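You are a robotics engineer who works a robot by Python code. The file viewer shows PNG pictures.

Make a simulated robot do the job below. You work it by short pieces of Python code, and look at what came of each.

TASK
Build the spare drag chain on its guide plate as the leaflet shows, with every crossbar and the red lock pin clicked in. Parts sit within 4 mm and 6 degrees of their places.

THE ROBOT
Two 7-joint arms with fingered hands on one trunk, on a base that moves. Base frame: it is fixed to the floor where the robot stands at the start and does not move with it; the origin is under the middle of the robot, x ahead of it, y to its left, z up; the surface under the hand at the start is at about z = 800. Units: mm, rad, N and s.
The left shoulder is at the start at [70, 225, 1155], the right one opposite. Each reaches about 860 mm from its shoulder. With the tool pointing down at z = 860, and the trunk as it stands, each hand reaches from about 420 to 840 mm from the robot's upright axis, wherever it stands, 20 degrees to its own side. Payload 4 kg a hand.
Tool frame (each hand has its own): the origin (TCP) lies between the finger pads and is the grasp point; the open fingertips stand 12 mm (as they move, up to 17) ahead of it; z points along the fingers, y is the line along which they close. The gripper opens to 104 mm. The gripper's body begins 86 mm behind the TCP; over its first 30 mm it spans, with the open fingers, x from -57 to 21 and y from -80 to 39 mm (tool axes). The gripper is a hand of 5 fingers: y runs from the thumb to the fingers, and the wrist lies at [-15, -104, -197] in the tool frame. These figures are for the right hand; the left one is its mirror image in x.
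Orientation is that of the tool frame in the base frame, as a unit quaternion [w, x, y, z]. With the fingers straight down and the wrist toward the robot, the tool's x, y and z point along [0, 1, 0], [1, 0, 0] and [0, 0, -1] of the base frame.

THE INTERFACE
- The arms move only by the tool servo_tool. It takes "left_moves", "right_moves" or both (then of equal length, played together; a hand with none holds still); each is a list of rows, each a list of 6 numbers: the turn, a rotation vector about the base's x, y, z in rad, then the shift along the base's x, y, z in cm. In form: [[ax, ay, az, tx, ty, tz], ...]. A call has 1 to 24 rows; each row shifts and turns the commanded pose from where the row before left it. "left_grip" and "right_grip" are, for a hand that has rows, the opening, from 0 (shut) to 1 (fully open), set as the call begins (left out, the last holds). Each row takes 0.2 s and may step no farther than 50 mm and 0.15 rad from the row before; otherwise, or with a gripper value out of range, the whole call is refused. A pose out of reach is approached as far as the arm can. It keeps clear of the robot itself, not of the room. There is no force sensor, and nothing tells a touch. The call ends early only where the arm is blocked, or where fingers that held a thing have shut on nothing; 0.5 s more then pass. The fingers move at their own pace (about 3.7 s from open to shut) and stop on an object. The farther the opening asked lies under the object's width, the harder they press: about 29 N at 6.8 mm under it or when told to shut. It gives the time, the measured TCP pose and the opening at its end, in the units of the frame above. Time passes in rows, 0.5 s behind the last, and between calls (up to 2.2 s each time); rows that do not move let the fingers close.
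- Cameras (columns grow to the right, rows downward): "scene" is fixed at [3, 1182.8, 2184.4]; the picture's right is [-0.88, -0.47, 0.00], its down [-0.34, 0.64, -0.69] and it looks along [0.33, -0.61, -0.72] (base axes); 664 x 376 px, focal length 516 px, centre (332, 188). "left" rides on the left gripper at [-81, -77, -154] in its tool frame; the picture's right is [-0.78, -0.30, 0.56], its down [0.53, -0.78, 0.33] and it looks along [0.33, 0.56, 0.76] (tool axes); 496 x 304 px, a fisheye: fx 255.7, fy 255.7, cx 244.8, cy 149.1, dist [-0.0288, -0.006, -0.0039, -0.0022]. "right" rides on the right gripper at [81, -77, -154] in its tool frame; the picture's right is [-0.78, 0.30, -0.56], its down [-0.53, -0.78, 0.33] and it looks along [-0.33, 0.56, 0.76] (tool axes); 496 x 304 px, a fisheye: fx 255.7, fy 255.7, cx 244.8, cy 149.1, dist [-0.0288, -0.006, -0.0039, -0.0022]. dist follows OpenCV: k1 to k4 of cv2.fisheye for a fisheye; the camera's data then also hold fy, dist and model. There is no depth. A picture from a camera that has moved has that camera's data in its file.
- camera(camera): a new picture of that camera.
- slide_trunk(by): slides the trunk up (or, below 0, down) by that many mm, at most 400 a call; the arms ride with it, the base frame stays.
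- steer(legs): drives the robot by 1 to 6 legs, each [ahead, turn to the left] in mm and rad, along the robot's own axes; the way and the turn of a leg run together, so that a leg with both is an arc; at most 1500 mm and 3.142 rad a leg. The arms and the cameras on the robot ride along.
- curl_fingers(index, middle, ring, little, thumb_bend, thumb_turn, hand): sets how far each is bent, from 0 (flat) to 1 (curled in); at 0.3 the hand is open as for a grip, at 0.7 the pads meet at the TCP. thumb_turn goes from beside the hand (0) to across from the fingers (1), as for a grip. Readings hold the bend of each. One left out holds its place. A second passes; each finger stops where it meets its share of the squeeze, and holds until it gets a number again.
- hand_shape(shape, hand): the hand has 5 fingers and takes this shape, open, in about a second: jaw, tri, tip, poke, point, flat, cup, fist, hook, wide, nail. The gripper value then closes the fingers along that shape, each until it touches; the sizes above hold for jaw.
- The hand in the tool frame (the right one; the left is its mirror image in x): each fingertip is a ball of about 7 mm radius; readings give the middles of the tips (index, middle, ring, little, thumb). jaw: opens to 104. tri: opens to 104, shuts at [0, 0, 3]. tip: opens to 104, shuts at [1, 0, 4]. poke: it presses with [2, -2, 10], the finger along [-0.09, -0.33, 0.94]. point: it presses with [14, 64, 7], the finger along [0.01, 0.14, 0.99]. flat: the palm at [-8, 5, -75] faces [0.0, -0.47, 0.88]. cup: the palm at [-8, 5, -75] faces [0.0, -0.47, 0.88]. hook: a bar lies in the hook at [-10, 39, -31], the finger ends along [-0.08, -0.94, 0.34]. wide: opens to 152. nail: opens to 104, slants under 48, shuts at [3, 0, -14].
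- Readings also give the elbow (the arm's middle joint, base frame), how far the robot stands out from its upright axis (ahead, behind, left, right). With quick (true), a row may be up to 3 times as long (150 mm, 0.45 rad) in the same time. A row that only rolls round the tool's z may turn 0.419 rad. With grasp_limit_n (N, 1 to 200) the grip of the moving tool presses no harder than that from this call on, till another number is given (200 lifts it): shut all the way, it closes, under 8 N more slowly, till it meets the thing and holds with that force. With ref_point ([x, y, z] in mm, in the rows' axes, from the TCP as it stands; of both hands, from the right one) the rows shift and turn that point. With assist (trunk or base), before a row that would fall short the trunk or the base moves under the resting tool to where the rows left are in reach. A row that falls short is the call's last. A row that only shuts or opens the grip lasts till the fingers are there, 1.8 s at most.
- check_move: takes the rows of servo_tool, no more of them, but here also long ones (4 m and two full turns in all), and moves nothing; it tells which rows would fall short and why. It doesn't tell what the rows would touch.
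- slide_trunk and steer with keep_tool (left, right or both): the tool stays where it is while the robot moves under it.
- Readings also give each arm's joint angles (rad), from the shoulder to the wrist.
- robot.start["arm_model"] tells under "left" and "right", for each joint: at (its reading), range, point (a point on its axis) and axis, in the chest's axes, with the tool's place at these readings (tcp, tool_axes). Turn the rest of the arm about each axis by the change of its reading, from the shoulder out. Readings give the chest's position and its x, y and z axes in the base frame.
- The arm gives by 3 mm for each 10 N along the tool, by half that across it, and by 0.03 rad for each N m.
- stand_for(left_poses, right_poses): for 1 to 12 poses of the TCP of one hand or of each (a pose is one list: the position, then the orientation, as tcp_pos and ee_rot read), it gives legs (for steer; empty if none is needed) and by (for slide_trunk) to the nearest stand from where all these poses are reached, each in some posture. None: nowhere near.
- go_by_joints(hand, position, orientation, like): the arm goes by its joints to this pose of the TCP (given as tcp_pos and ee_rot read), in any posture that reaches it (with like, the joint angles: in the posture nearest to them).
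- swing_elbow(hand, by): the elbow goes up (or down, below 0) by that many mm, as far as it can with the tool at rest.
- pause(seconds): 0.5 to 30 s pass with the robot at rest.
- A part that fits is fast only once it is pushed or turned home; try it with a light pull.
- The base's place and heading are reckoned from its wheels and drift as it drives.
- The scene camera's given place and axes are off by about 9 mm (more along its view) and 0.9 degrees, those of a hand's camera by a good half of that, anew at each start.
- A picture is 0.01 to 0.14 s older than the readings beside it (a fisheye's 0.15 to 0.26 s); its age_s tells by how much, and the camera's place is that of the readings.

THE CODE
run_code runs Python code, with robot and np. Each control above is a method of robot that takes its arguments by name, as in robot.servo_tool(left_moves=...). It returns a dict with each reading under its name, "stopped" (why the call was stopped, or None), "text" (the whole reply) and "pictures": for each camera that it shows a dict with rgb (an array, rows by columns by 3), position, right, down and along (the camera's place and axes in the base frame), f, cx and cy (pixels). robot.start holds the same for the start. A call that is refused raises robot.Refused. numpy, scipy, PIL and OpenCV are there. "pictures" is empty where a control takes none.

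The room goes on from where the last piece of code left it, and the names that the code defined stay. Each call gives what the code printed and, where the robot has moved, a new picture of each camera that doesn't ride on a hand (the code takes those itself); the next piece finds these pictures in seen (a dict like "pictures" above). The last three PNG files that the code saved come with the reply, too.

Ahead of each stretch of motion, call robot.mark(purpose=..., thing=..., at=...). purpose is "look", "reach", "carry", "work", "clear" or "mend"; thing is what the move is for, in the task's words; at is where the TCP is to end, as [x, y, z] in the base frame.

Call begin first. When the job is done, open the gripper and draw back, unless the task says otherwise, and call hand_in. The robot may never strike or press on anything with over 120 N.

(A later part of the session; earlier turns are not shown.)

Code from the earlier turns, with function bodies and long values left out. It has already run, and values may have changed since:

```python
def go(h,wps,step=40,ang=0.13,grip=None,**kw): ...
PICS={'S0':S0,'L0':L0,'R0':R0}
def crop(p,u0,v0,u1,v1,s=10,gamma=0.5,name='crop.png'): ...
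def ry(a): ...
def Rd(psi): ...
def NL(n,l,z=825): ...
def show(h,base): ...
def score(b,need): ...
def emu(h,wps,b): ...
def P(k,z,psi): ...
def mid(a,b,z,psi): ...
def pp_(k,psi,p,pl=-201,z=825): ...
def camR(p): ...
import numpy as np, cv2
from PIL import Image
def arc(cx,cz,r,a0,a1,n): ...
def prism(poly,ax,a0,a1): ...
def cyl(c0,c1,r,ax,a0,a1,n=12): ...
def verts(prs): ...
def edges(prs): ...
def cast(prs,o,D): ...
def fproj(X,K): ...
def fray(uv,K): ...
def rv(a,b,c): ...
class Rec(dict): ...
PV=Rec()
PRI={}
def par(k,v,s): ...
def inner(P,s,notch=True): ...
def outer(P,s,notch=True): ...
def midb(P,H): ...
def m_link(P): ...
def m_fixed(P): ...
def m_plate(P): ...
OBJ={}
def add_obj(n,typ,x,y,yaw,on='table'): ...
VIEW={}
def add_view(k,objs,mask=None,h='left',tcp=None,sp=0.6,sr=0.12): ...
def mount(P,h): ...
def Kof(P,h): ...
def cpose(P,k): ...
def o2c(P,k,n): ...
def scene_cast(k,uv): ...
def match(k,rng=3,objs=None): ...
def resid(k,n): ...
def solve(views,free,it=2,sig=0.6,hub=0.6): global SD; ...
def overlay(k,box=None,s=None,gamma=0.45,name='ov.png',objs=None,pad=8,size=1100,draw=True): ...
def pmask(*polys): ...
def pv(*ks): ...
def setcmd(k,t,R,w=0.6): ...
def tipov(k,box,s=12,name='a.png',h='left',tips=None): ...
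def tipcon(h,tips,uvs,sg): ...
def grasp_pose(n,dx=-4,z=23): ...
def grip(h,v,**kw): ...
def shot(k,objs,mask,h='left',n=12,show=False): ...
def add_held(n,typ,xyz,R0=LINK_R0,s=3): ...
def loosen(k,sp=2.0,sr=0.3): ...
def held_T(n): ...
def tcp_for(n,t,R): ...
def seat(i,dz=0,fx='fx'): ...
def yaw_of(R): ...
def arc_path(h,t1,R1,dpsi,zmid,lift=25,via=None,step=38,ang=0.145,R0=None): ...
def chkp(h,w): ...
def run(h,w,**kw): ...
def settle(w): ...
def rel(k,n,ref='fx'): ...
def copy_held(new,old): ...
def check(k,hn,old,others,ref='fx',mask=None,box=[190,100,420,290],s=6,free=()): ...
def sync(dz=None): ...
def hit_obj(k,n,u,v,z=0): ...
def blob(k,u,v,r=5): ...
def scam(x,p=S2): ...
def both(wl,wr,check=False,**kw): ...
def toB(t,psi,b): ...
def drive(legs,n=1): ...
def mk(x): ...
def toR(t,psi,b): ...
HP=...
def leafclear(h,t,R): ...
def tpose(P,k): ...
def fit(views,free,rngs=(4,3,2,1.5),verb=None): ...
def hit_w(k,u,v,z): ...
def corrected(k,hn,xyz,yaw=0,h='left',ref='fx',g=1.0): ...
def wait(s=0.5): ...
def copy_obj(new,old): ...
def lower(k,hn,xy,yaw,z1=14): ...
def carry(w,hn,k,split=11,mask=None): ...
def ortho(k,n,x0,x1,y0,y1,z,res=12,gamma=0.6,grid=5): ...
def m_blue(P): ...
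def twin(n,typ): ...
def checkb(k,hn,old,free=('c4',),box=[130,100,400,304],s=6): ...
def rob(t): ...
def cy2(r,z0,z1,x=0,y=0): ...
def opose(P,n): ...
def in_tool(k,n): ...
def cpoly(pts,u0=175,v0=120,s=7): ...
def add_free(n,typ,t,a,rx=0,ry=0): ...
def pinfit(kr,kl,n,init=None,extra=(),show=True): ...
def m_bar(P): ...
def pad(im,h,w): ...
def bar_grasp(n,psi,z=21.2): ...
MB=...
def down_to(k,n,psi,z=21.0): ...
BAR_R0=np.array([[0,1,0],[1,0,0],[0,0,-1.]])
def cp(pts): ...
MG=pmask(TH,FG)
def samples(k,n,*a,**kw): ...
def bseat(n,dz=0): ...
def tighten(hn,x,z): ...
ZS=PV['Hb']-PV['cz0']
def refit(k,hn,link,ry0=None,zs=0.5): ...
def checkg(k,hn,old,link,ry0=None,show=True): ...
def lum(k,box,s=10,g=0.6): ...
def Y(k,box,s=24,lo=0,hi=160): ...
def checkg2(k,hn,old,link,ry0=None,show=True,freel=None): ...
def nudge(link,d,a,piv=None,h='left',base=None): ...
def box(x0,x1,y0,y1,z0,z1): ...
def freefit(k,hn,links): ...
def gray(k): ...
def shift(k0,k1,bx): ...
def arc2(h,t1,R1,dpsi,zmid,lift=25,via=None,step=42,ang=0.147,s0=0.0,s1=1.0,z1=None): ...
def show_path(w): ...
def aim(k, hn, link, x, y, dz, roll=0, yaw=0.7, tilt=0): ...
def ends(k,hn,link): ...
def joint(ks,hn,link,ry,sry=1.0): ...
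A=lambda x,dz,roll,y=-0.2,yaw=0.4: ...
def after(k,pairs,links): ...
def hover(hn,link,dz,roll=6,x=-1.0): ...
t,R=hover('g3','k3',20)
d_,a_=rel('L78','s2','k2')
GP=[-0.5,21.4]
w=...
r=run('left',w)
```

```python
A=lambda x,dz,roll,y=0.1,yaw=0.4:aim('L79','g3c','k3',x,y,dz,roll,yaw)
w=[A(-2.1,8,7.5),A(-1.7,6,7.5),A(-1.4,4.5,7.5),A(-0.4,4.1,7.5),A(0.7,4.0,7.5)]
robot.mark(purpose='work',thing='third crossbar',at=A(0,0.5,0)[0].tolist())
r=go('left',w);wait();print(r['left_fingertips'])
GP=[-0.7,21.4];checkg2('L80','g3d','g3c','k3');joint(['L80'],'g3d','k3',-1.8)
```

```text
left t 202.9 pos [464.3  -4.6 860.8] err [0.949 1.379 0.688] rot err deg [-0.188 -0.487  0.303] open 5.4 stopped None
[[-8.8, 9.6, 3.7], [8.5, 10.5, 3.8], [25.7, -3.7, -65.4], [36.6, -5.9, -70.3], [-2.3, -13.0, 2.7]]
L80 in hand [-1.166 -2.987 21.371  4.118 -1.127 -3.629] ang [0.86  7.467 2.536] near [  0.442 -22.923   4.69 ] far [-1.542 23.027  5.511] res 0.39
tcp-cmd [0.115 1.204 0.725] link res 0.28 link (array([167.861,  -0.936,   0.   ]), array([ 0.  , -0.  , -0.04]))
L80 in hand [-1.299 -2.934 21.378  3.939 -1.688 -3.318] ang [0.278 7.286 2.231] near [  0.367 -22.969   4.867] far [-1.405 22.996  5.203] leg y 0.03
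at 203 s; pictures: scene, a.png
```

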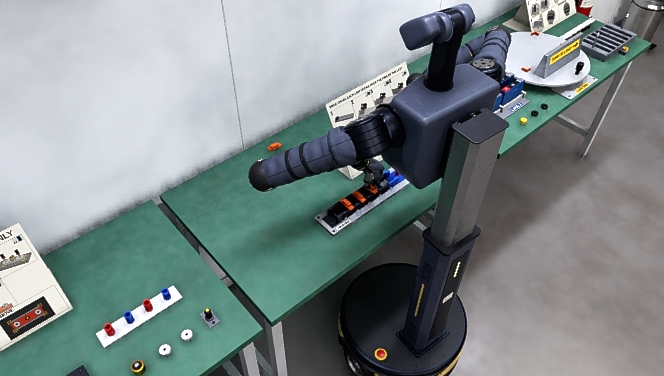

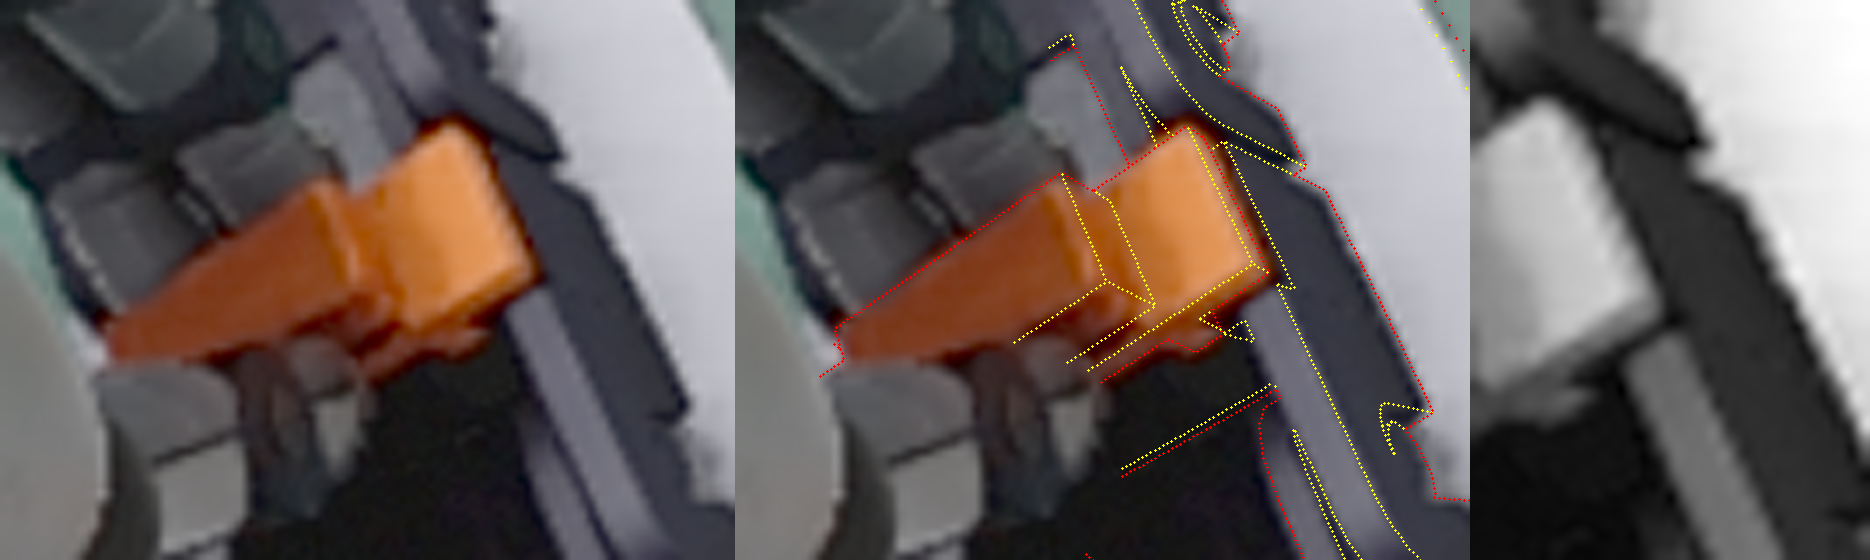

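```python
piv=[9.4,-21,PV['Hb']+3.7]
w=[nudge('k3',[0,0,0],[0,1.5,-0.6],piv),nudge('k3',[0.1,0,0],[0,2.5,-1.8],piv)]
r=go('left',w);wait();print(r['left_fingertips'])
checkg2('L81','g3e','g3d','k3');joint(['L81'],'g3e','k3',-1.8)
```

```text
left t 204.3 pos [461.8  -7.5 862.3] err [-1.202 -0.166  1.972] rot err deg [-0.189 -0.356  0.131] open 5.7 stopped None
[[-8.8, 9.6, 3.7], [8.5, 10.5, 3.8], [25.7, -3.7, -65.4], [36.6, -5.9, -70.3], [-0.8, -13.2, 3.0]]
L81 in hand [-1.173 -2.947 21.405  4.265 -2.013 -3.436] ang [ 0.007 10.057  0.531] near [  0.221 -22.702   4.863] far [-0.203 23.296  4.906] res 0.43
tcp-cmd [0.345 1.508 0.186] link res 0.23 link (array([167.823,  -0.712,   0.   ]), array([ 0.   ,  0.   , -0.163]))
L81 in hand [-1.142 -2.984 21.408  4.389 -1.865 -3.548] ang [ 0.165 10.185  0.636] near [  0.24  -22.688   4.81 ] far [-0.256 23.309  4.986] leg y 0.33
at 205 s; pictures: scene, a.png
```

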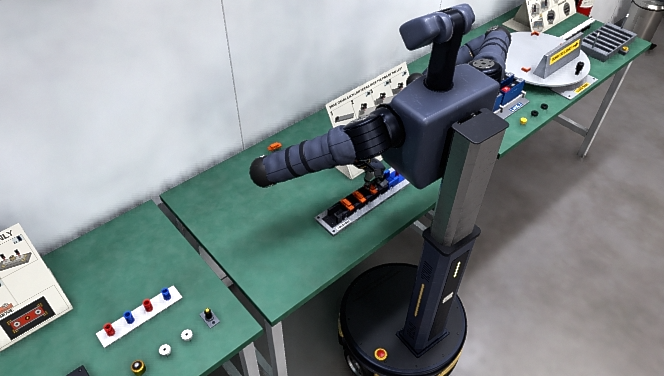

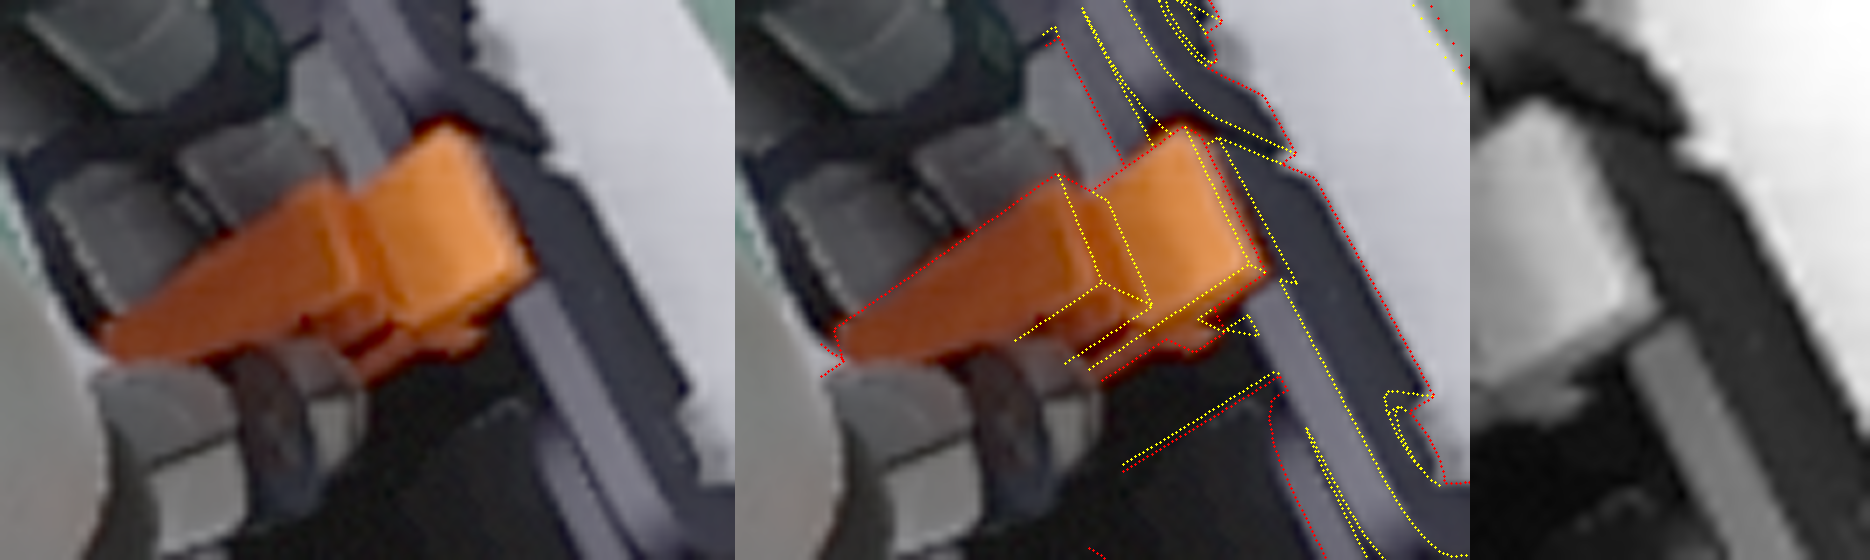

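```python
A=lambda x,dz,roll,y=0.2,yaw=0.5:aim('L81','g3e','k3',x,y,dz,roll,yaw)
w=[A(0.2,4.0,8),A(0.3,3.0,5.5),A(0.3,1.7,3),A(0.2,0.2,1),A(0.1,-1.4,0.3)]
r=go('left',w);wait();print(r['left_fingertips'])
checkg2('L82','g3f','g3e','k3');joint(['L82'],'g3f','k3',-1.8,2)
```

```text
left t 206.1 pos [463.4  -5.9 858.3] err [-0.283 -0.6    3.56 ] rot err deg [-0.055 -0.297  0.405] open 6.0 stopped None
[[-8.8, 9.6, 3.7], [8.1, 8.5, 4.7], [25.7, -3.7, -65.4], [36.6, -5.9, -70.3], [-1.0, -14.2, 2.6]]
L82 in hand [-0.569 -3.332 21.256  4.425 -0.353 -3.96 ] ang [1.425 0.362 0.974] near [ -0.143 -23.191   0.556] far [-0.921 22.788  1.702] res 0.41
tcp-cmd [-0.011  1.311  2.317] link res 0.29 link (array([168.431,  -0.233,   0.   ]), array([0.   , 0.   , 0.219]))
L82 in hand [-0.883 -3.314 21.314  4.448 -1.319 -3.487] ang [0.495 0.426 0.47 ] near [ -0.352 -23.399   0.925] far [-0.728 22.598  1.323] leg y -0.33
at 207 s; pictures: scene, a.png
```

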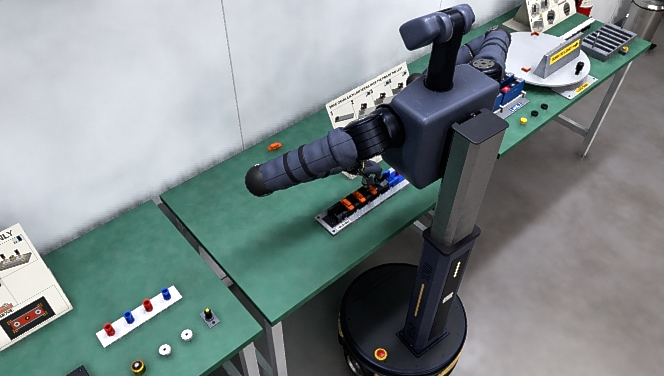

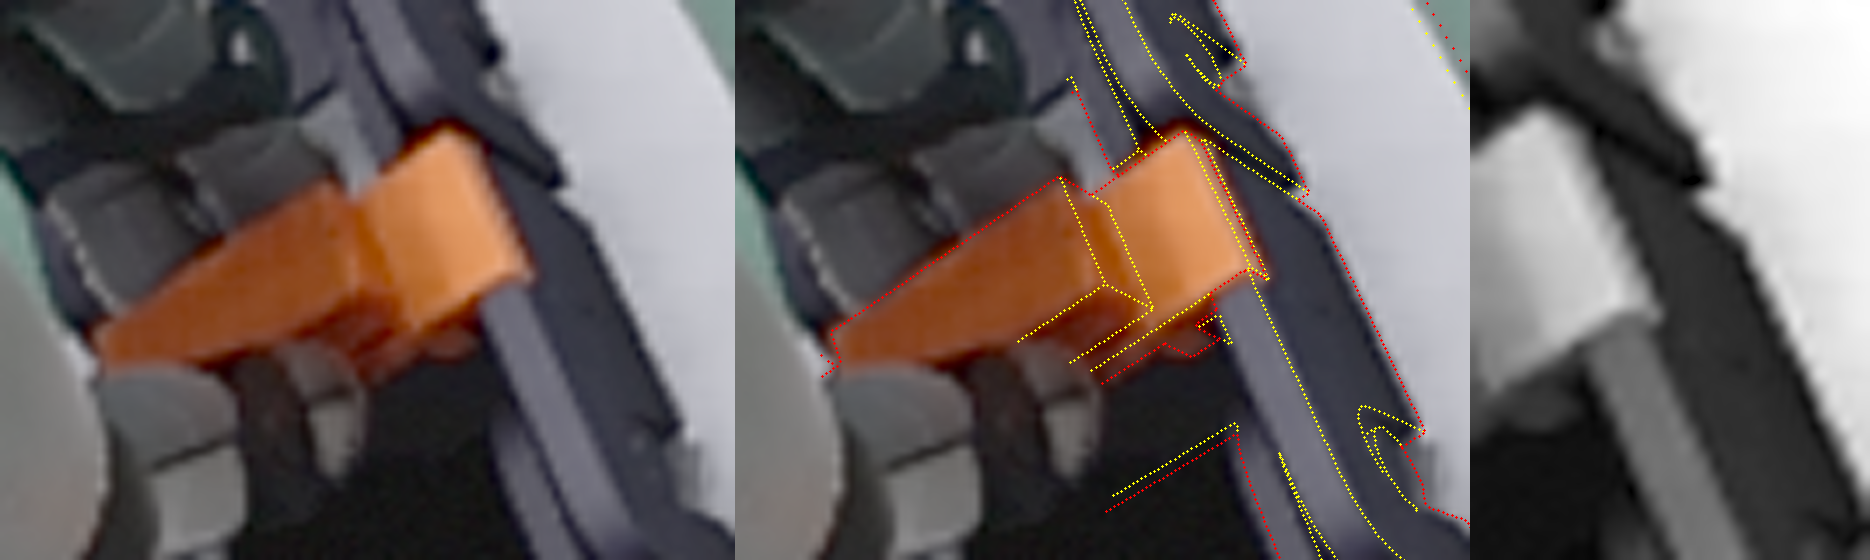

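```python
w=[nudge('k3',[-0.1,0,-2.4],[0,0,0]),nudge('k3',[-0.1,0,-4.7],[0,0,0])]
r=go('left',w);print(r['left_fingertips'])
checkg2('L83','g3g','g3f','k3',show=False)
w=[nudge('k3',[-0.1,0,4.5],[0,0,0]),nudge('k3',[-0.2,0,8.5],[0,0,0]),nudge('k3',[-0.2,0,10.7],[0,0,0])]
r=go('left',w);wait();print(r['left_fingertips'])
checkg2('L84','g3h','g3g','k3',freel=['none'])
def freefit(k,hn,links,z0=0):
    kk=k+'f';PICS[kk]=PICS[k];mp={}
    for i,o in enumerate(links):
        n=o+'_'+kk;t,R=opose(PV,o);add_free(n,OBJ[o]['typ'],t+[0,0,z0 if i==0 else 0],PV[o+'.a']);mp[o]=n;PRI[n+'.rx']=(0.,0.7)
    VIEW[kk]=dict(VIEW[k]);VIEW[kk]['objs']=[mp.get(o,o) for o in VIEW[k]['objs']];VIEW[kk]['cor']={}
    for q in list(PV):
        if q.startswith(k+'.'): PV[kk+q[len(k):]]=PV[q];PRI[kk+q[len(k):]]=PRI[q]
    fit([kk],lambda q:q.split('.')[0] in[kk]+list(mp.values()),(4,3,2,1.5,1.5),verb=[])
    for o in links: print(o,rel(kk,mp[o]),round(float(np.mean(np.abs(resid(kk,mp[o])))),2))
    if hn:
        d,a=rel(kk,hn,mp[links[0]]);Rr=rv(*a);e=[d+Rr@[0,y,PV['cz0']]-[0,0,PV['Hb']] for y in (-23,23)];print('bar in link: ang',a,'near',e[0],'far',e[1])
freefit('L83','g3g',['k3','k4']);freefit('L84','g3h',['k3','k4'],2)
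Image.fromarray(np.hstack([crop(PICS[k],240,130,340,304,7,0.5,None) for k in ('L83','L84')])).save('b.png')
```

```text
left t 207.2 pos [463.2  -5.9 858. ] err [-0.518 -0.693  7.96 ] rot err deg [-0.525 -0.318  0.294] open 6.0 stopped None
[[-8.8, 9.6, 3.7], [8.1, 8.5, 4.7], [25.7, -3.7, -65.4], [36.6, -5.9, -70.3], [-1.0, -14.2, 2.6]]
L83 in hand [-0.396 -3.368 21.245  4.65  -0.173 -4.178] ang [1.64  0.372 1.092] near [  0.018 -23.079   0.242] far [-0.854 22.894  1.562] res 0.4
tcp-cmd [-0.091  1.194  6.784] link res 0.3 link (array([168.405,  -0.216,   0.   ]), array([-0.   ,  0.   ,  0.286]))
left t 208.1 pos [463.3  -4.3 861.2] err [-0.488  0.719  0.46 ] rot err deg [-0.03  -0.189  0.289] open 5.7 stopped None
[[-8.8, 9.6, 3.7], [8.1, 8.5, 4.7], [25.7, -3.7, -65.4], [36.6, -5.9, -70.3], [-0.8, -13.4, 2.8]]
L84 in hand [-0.615 -3.43  21.356  5.305 -0.353 -4.577] ang [1.369 1.148 1.562] near [  0.431 -23.461   3.277] far [-0.811 22.508  4.388] res 0.44
tcp-cmd [-0.404  0.857 -0.866] link res 0.65 link (array([168.405,  -0.216,   0.   ]), array([-0.   ,  0.   ,  0.286]))
k3 (array([167.732,  -0.245,  -0.691]), array([-0.048,  1.091,  0.612])) 0.29
k4 (array([223.799,  -0.604,  -0.085]), array([0.228, 1.057, 0.21 ])) 0.28
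bar in link: ang [ 1.766 -0.693  0.755] near [ -0.057 -23.281   0.981] far [-0.672 22.693  2.395]
k3 (array([168.63 ,  -0.843,   3.004]), array([-0.443,  0.318,  0.337])) 0.3
k4 (array([224.064,  -0.622,   0.553]), array([-0.038,  2.976,  0.238])) 0.25
bar in link: ang [1.914 0.933 1.518] near [ -0.09  -23.258   0.559] far [-1.296 22.7    2.105]
at 209 s; pictures: scene, a.png, b.png
```

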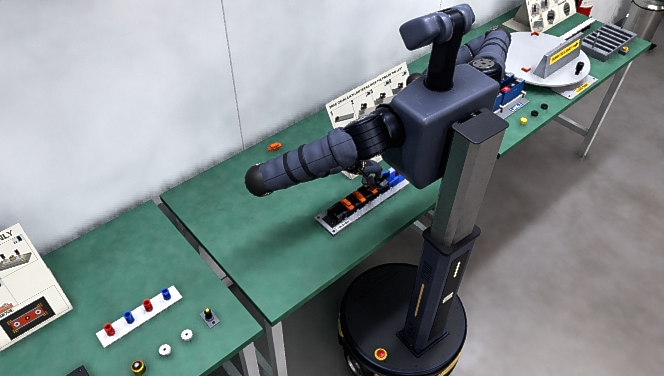

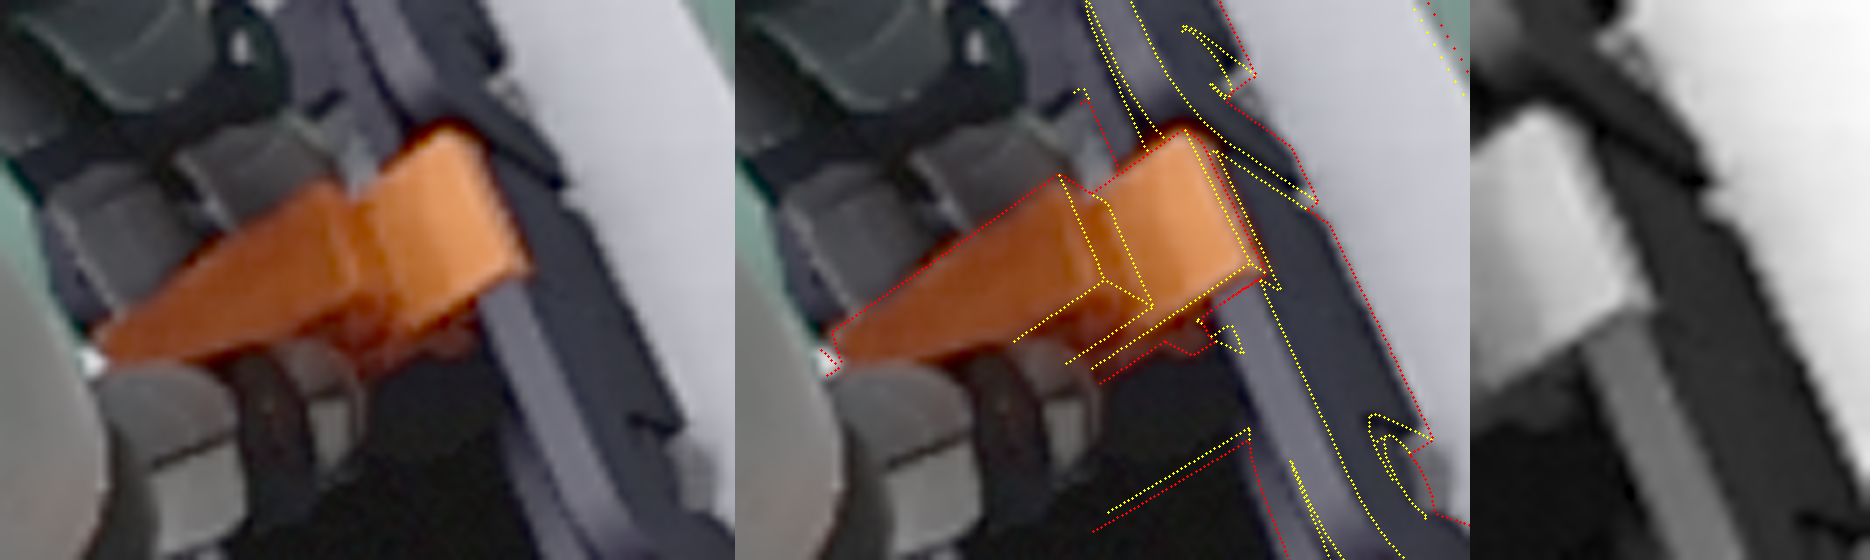

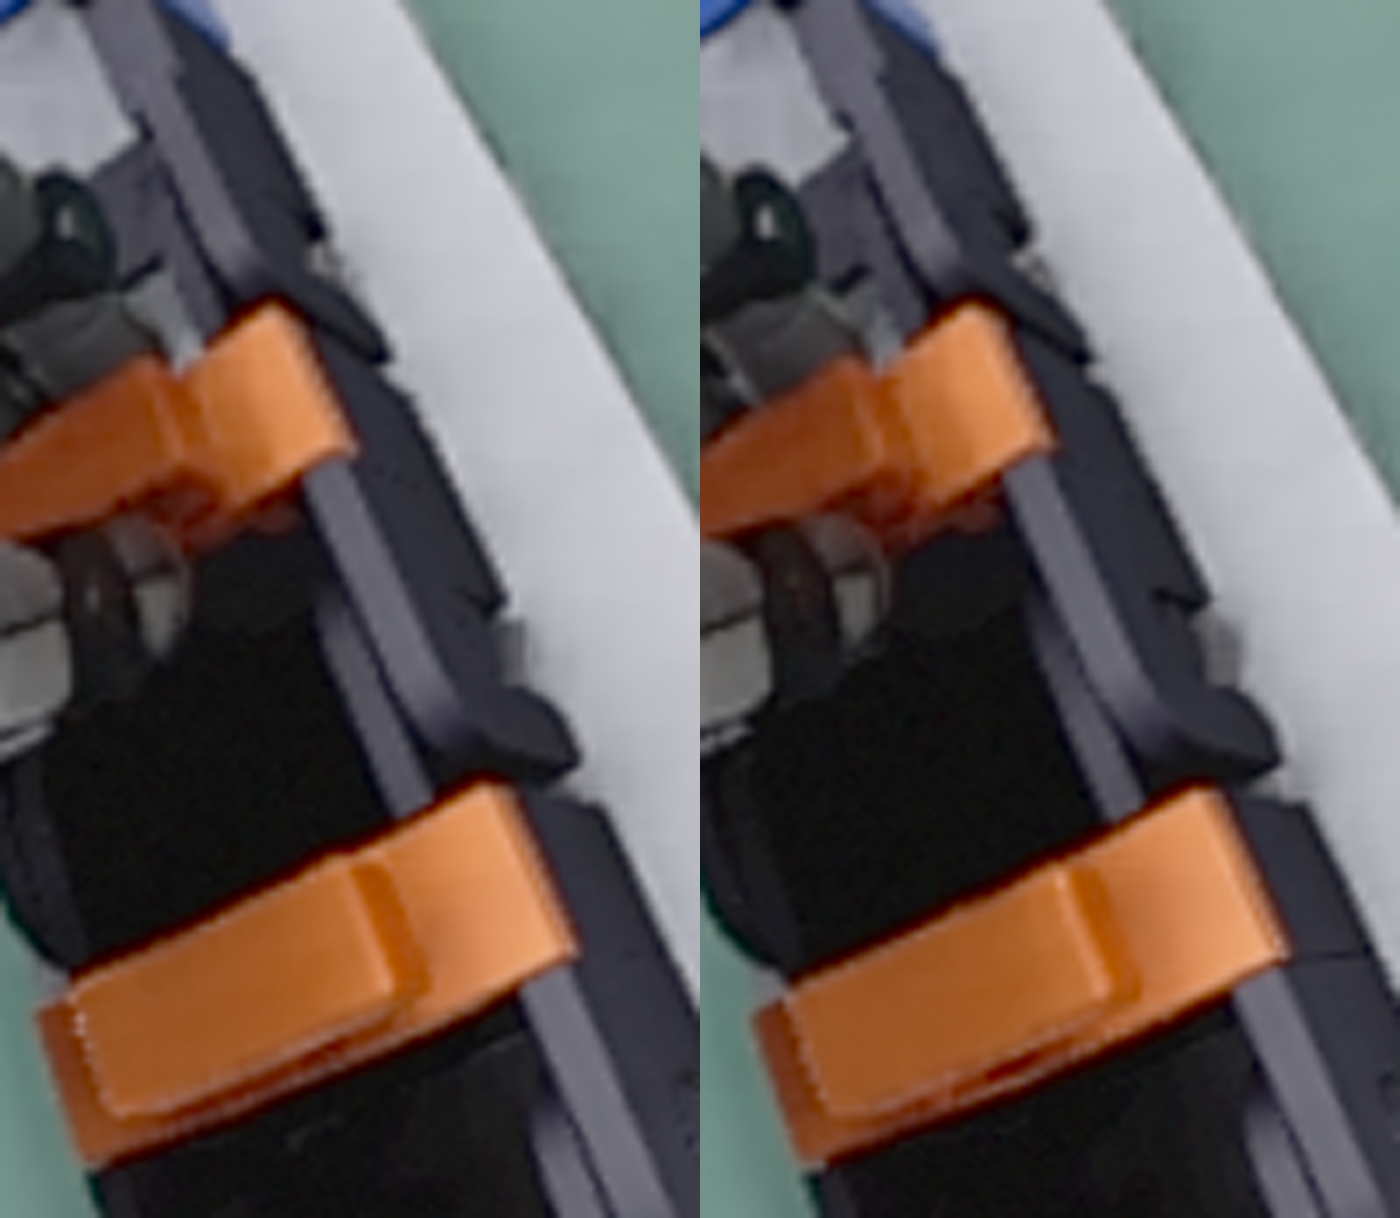

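```python
w=[nudge('k3',[0,0,-2.3],[0,0,0]),nudge('k3',[-0.1,0.1,-4.3],[0,0,0])]
robot.mark(purpose='clear',thing='third crossbar',at=[float(x) for x in w[-1][0]])
go('left',w)
r=grip('left',0.38)
t,R=bseat('k3',0.8);add_free('s3','bar',t,PV['k3.a']);BARS=['s1','s2','s3']
after('L85',[('s2','k2'),('s3','k3')],['k2','k3','k4'])
for c in 'xy': PV['o4b.'+c]=(PV['o4b.'+c]+PV['o4.'+c])/2
t,R=bar_grasp('o4b',-30.7)
for via in ([690,150,895],[690,190,895],[700,230,895]):
    w=arc2('left',t+[0,0,40],R,84,897,lift=26,via=via,z1=890,s0=0.05);show_path(w);chkp('left',w)
print(leafclear('left',t,R),leafclear('left',t+[0,0,40],R));print(HP)
```

```text
left t 209.3 pos [462.7  -5.9 859.2] err [-1.217 -0.939  2.76 ] rot err deg [-0.167 -0.273  0.404] open 5.7 stopped None
left t 211.0 pos [462.2  -6.5 858. ] err [-1.717 -1.539  1.56 ] rot err deg [-0.031 -0.185  0.401] open 37.7 stopped None
[[-8.0, 26.9, 4.1], [9.1, 27.0, 3.7], [24.9, -5.8, -57.3], [37.2, -7.4, -63.3], [-0.6, -28.1, 2.8]]
L85 {'fx': (11, 0.28), 'pl': (226, 0.64), 'k1': (17, 0.24), 'k2': (137, 0.17), 'k3': (160, 0.18), 'k4': (195, 0.18), 'c5': (125, 0.27), 'pH': (78, 0.33), 's2': (221, 0.19), 's3': (151, 0.3)}
k2 (array([112.25 ,  -0.759,   0.   ]), array([-0.   , -0.   ,  0.636]))
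k3 (array([169.232,  -0.857,   0.   ]), array([-0.   , -0.   ,  0.268]))
k4 (array([224.177,  -1.039,   0.   ]), array([-0.   ,  0.   ,  0.299]))
s2 [ 0.205 -1.028  2.553] [-0.442 -1.005 -1.277]
s3 [-1.283 -0.677  2.076] [0.026 0.948 0.17 ]
[(170, 0, 865, -114), (170, 0, 882, -114), (151, 16, 886, -106), (126, 44, 888, -98), (102, 77, 889, -92), (83, 112, 890, -86), (67, 150, 891, -80), (55, 188, 891, -75), (47, 228, 890, -70), (43, 268, 889, -64), (43, 309, 888, -59), (47, 349, 885, -53), (54, 388, 880, -46), (63, 422, 872, -38), (68, 435, 860, -30)] leaf 28
15 every row is in reach
[(170, 0, 865, -114), (170, 0, 882, -114), (148, 15, 886, -106), (119, 41, 888, -98), (93, 73, 889, -92), (71, 108, 890, -86), (53, 145, 891, -80), (41, 184, 891, -75), (33, 224, 890, -69), (31, 265, 889, -64), (32, 306, 888, -59), (38, 347, 885, -53), (49, 386, 880, -46), (61, 421, 872, -38), (68, 435, 860, -30)] leaf 37
15 every row is in reach
[(170, 0, 865, -114), (170, 0, 882, -114), (145, 14, 886, -106), (112, 40, 888, -99), (83, 70, 889, -92), (59, 104, 890, -86), (39, 141, 891, -81), (26, 181, 891, -75), (18, 222, 890, -70), (17, 263, 889, -64), (21, 305, 888, -59), (29, 346, 885, -53), (43, 385, 880, -46), (59, 421, 872, -39), (68, 435, 860, -30)] leaf 39
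15 every row is in reach
69.24368715889415 73.66782438477418
[[   0.   74.   11.]
 [ -58.   74.   11.]
 [   0.  -68.   11.]
 [  24.   39. -100.]
 [ -58.   39. -100.]
 [  24.  -80. -110.]
 [ -58.  -80. -110.]
 [ -15. -150. -197.]
 [ -15. -104. -150.]
 [ 105.  -77. -140.]
 [  81. -105. -140.]
 [ 100.  -55. -135.]]
at 211 s; pictures: scene, a.png
```

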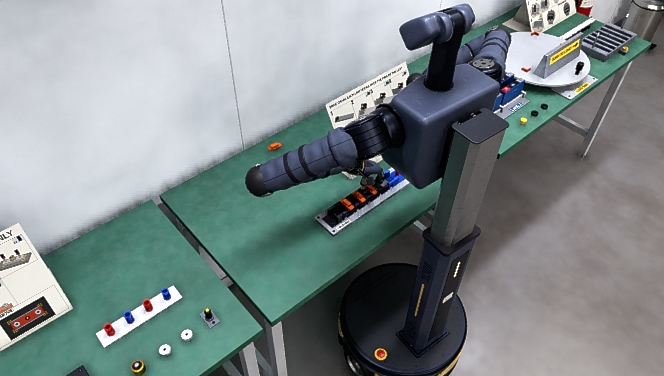

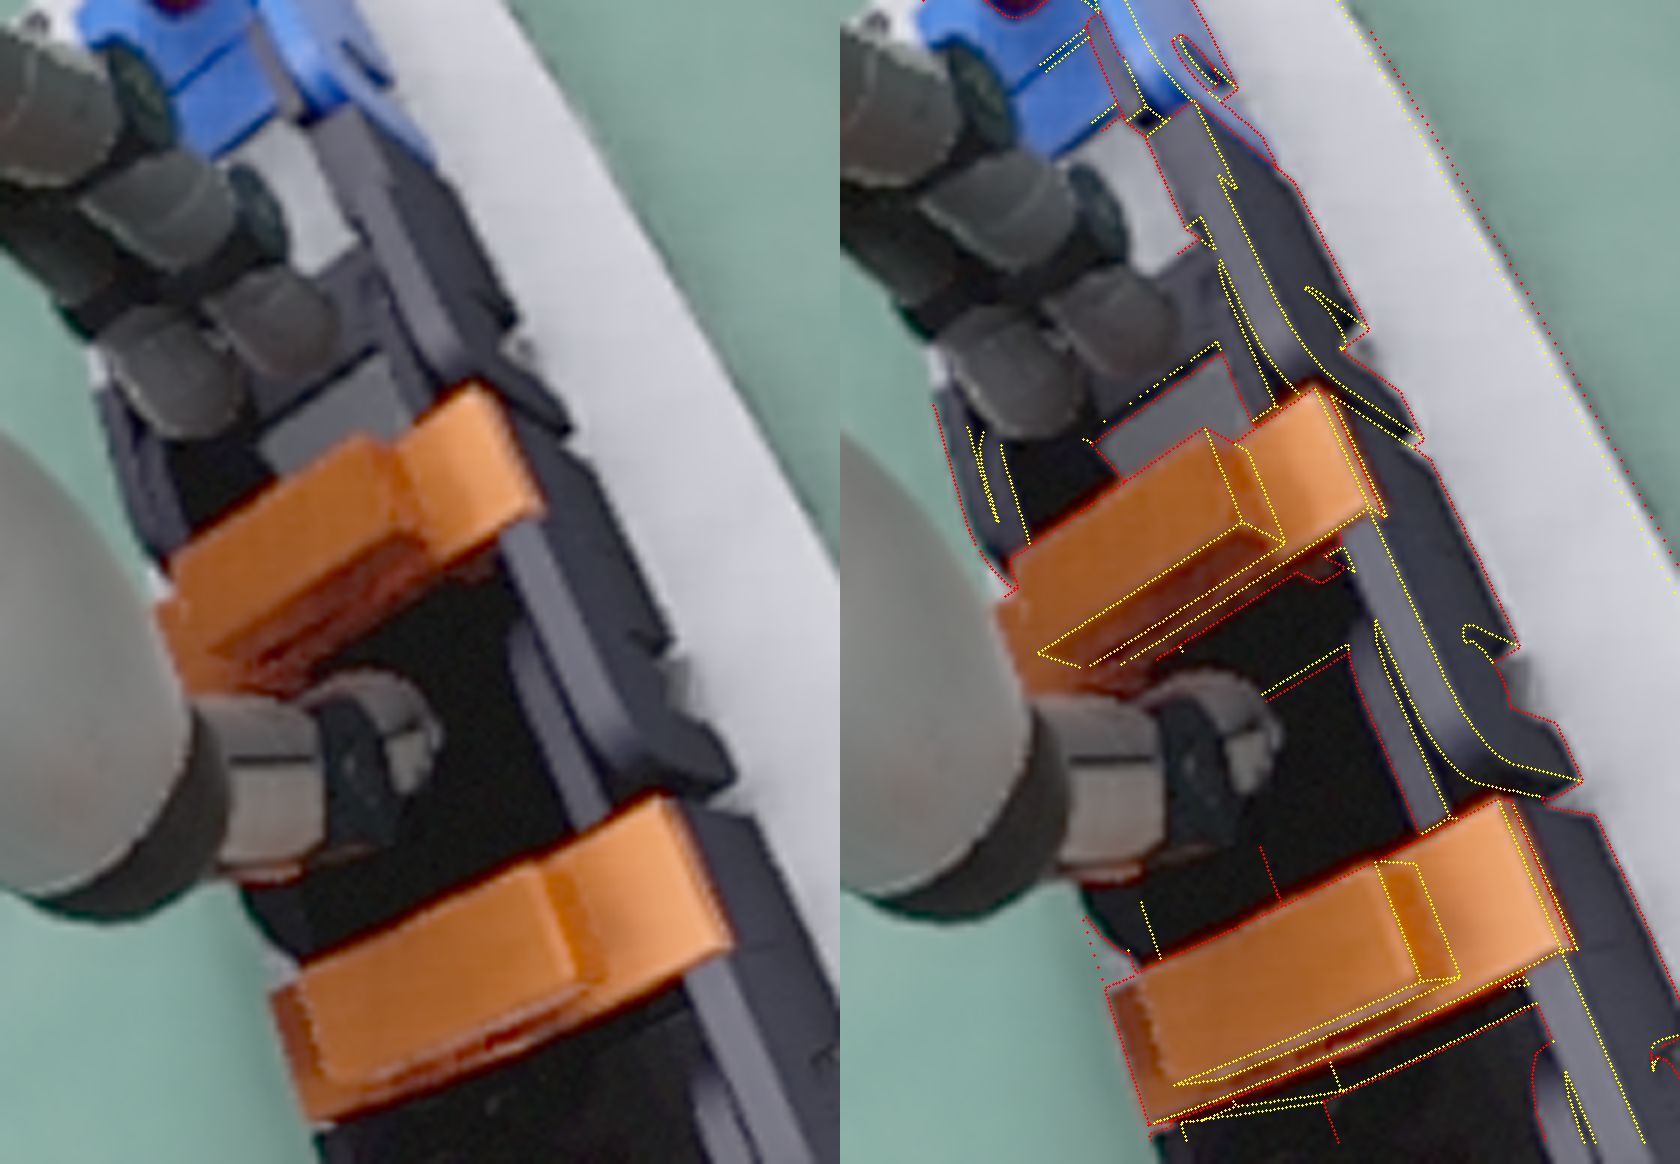

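```python
w=arc2('left',t+[0,0,40],R,84,897,lift=26,via=[690,190,895],z1=890,s0=0.05)
robot.mark(purpose='reach',thing='fourth crossbar',at=t.tolist())
r=run('left',w);wait();print(r['left_joint angles'])
shot('L86',['o4b'],MB);loosen('L86',0.3,0.3)
fit(['L86'],lambda q:q.split('.')[0] in('o4b',),(6,5,4,3,2,1.5));pv('o4b.','o4.');print(in_tool('L86','o4b'),tpose(PV,'L86')[0]-VIEW['L86']['cmd'][0])
overlay('L86',[150,60,496,304],4,0.7,'a.png');
```

```text
15 every row is in reach
left t 214.5 pos [907.7 -63.9 862.1] err [0.243 0.573 1.268] rot err deg [ 0.27  -0.242  0.416] open 37.7 stopped None
[1.052, 0.574, -1.452, 1.297, 0.661, -0.836, 0.925]
L86 {'o4b': (160, 0.2)}
o4.x=906.34(0.00), o4.y=-64.29(0.00), o4.a=-30.78(0.00), o4b.x=908.04(0.09), o4b.y=-64.95(0.11), o4b.a=-31.07(0.32)
[-0.52   0.934 61.327] [-0.099  0.223  0.128]
at 215 s; pictures: scene, a.png
```

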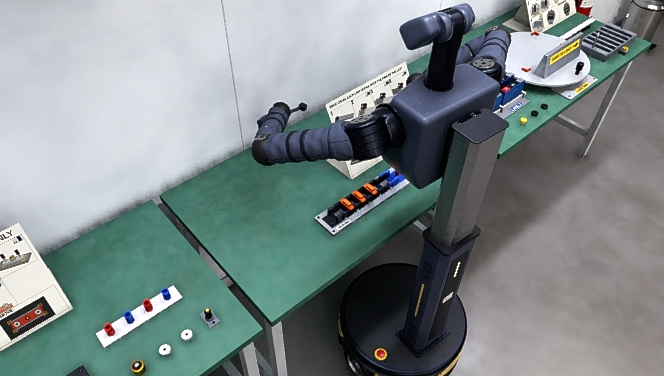

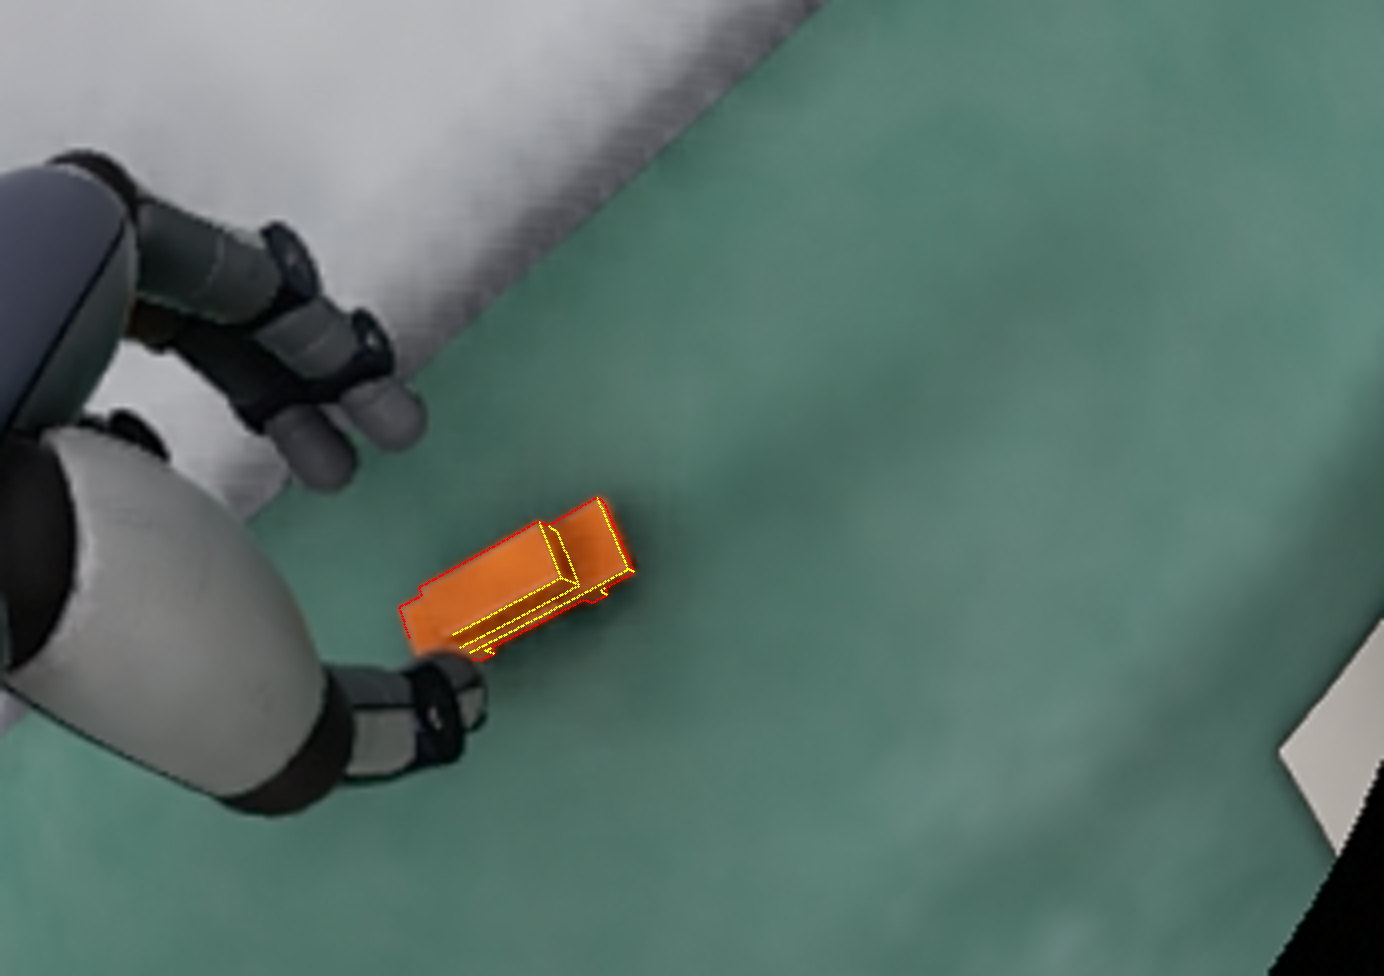

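```python
r=down_to('L86','o4b',-30.7)
r=grip('left',0.0,grasp_limit_n=20)
add_held('g4','bar',[0,-2,21.6],BAR_R0,5);shot('L87',['g4'],MG)
fit(['L87'],lambda q:q in('g4.x','g4.y','g4.rz'),(6,4,3));PRI['g4.z']=(21.6,0.4);PRI['g4.ry']=(0.,1.5);fit(['L87'],lambda q:q.split('.')[0]=='g4',(2,1.5));pv('g4.')
overlay('L87',[190,120,340,280],7,name='a.png',gamma=0.7)
t,R=hover('g4','k4',20,roll=5)
for via in ([680,200,895],[670,240,895]):
    w=arc2('left',t+[0,0,10],R,-80,900,lift=22,via=via,s1=0.92,z1=890)+[(t,R)];show_path(w);chkp('left',w)
```

```text
left t 216.2 pos [908.6 -64.4 821. ] err [0.461 0.777 0.497] rot err deg [ 0.382 -0.443  0.043] open 37.7 stopped None
left t 217.9 pos [908.  -65.1 822.9] err [-0.139  0.077  2.397] rot err deg [ 0.382 -0.443  0.043] open 8.7 stopped None
[[-10.1, 9.5, 3.9], [9.5, 10.3, 3.5], [25.0, -6.8, -60.1], [35.6, -8.5, -65.7], [-0.6, -13.5, 3.2]]
L87 {'g4': (142, 0.52)}
L87 {'g4': (130, 0.28)}
g4.x=1.50(0.34), g4.rx=2.48(0.87), g4.y=-1.67(0.32), g4.ry=0.77(0.98), g4.z=21.55(0.37), g4.rz=2.09(0.61)
[(69, 436, 828, -31), (69, 436, 842, -31), (62, 422, 858, -38), (50, 387, 869, -46), (41, 349, 876, -52), (37, 311, 881, -57), (37, 272, 885, -62), (42, 233, 888, -66), (51, 195, 890, -71), (65, 158, 892, -76), (84, 124, 893, -81), (106, 91, 893, -86), (133, 62, 894, -91), (162, 36, 893, -96), (194, 14, 891, -103), (225, -2, 885, -108), (225, -2, 875, -108)] leaf 11
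17 every row is in reach
[(69, 436, 828, -31), (69, 436, 842, -31), (60, 420, 858, -39), (46, 384, 869, -46), (35, 346, 876, -51), (28, 307, 881, -56), (26, 267, 885, -61), (29, 227, 888, -66), (38, 188, 890, -71), (52, 151, 892, -76), (71, 116, 893, -81), (96, 84, 893, -86), (124, 56, 894, -91), (156, 32, 893, -96), (191, 12, 891, -103), (225, -2, 885, -108), (225, -2, 875, -108)] leaf 18
17 every row is in reach
at 218 s; pictures: scene, a.png
```

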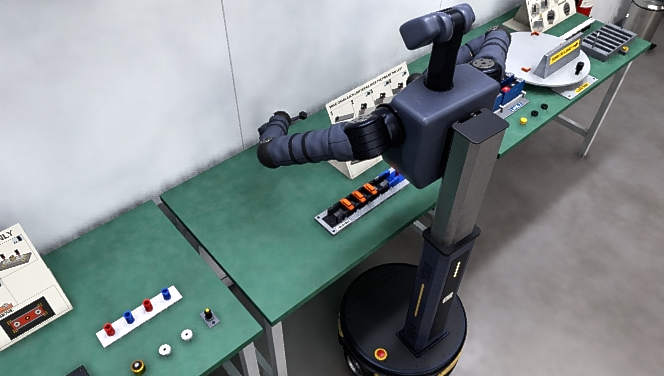

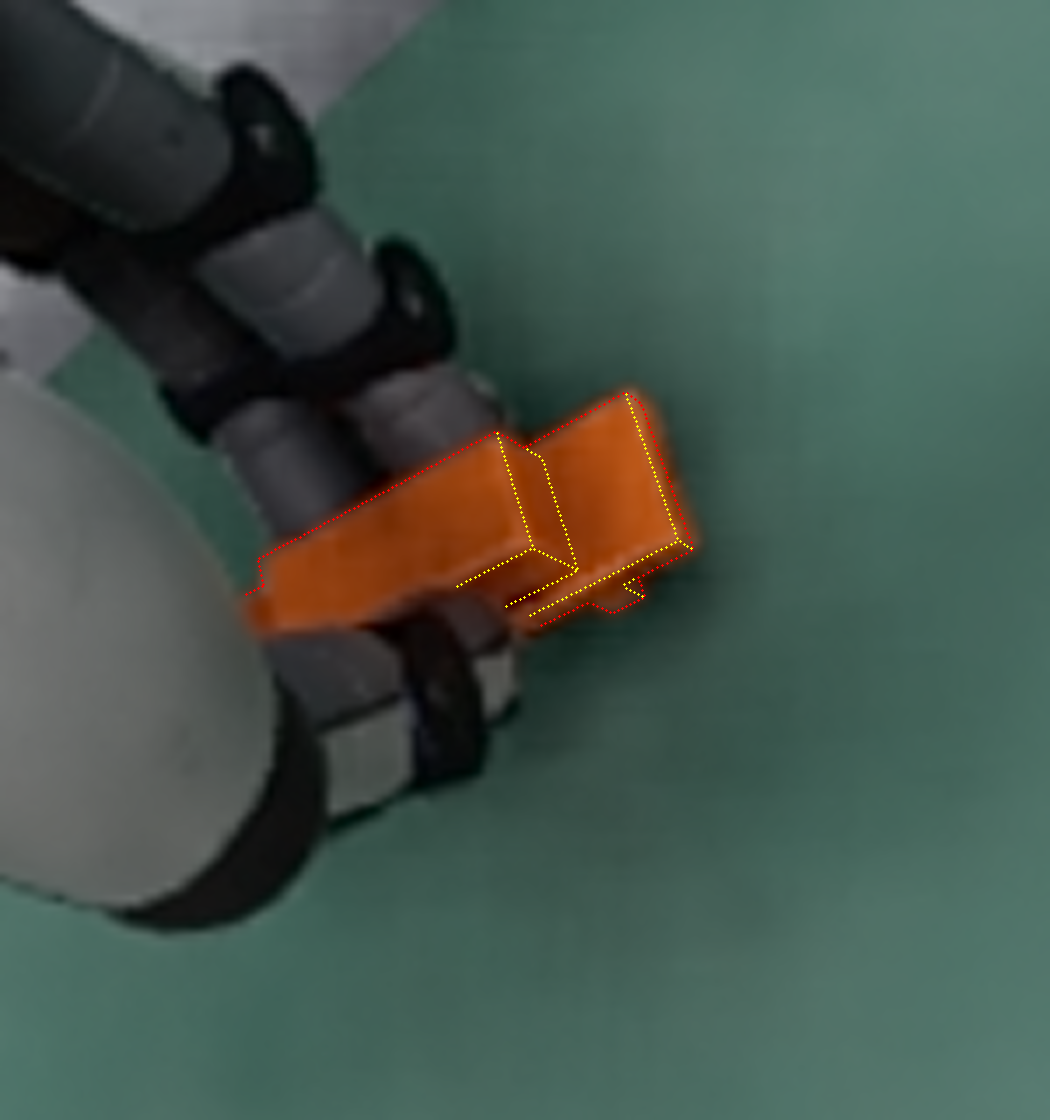

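```python
w=arc2('left',t+[0,0,10],R,-80,900,lift=22,via=[670,225,895],s1=0.92,z1=890)+[(t,R)]
robot.mark(purpose='carry',thing='fourth crossbar',at=tcp_for('g4',*bseat('k4'))[0].tolist())
r=run('left',w);wait();print(r['left_joint angles'],r['left_fingertips'])
GP=[1.4,21.5];checkg2('L88','g4b','g4','k4',freel=['k3','k4','s3']);joint(['L88'],'g4b','k4',0.5,1.2)
d_,a_=rel('L88','s3','k3');print('bar3',d_-[0,0,ZS],a_)
overlay('L88',[190,100,380,304],6,0.5,'b.png');
```

```text
17 every row is in reach
left t 222.0 pos [441.1 -55.7 877. ] err [-1.265 -0.5    1.013] rot err deg [-0.021 -0.34   0.067] open 7.8 stopped None
[0.871, 0.571, -1.785, 2.285, 0.511, -0.983, 0.417] [[-8.6, 9.6, 3.9], [9.5, 10.3, 3.5], [25.1, -3.7, -65.5], [37.6, -6.4, -71.1], [-1.8, -13.0, 3.8]]
L88 in hand [-1.531 -2.434 21.379  3.223 -4.624 -0.429] ang [-5.426  5.919  3.03 ] near [ -0.496 -26.891  22.736] far [-3.144 18.839 18.522] res 0.47
tcp-cmd [-1.336  0.707  0.42 ] link res 0.23 link (array([224.181,  -0.803,   0.   ]), array([-0.   ,  0.   ,  0.336]))
L88 in hand [-0.318 -2.479 21.345  3.329  0.188 -2.775] ang [-0.611  6.143  5.256] near [  0.248 -26.363  20.786] far [-3.984 19.441 20.523] leg y -3.59
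bar3 [-0.057  0.236  0.603] [ 0.949 -1.038  0.699]
at 222 s; pictures: scene, a.png, b.png
```

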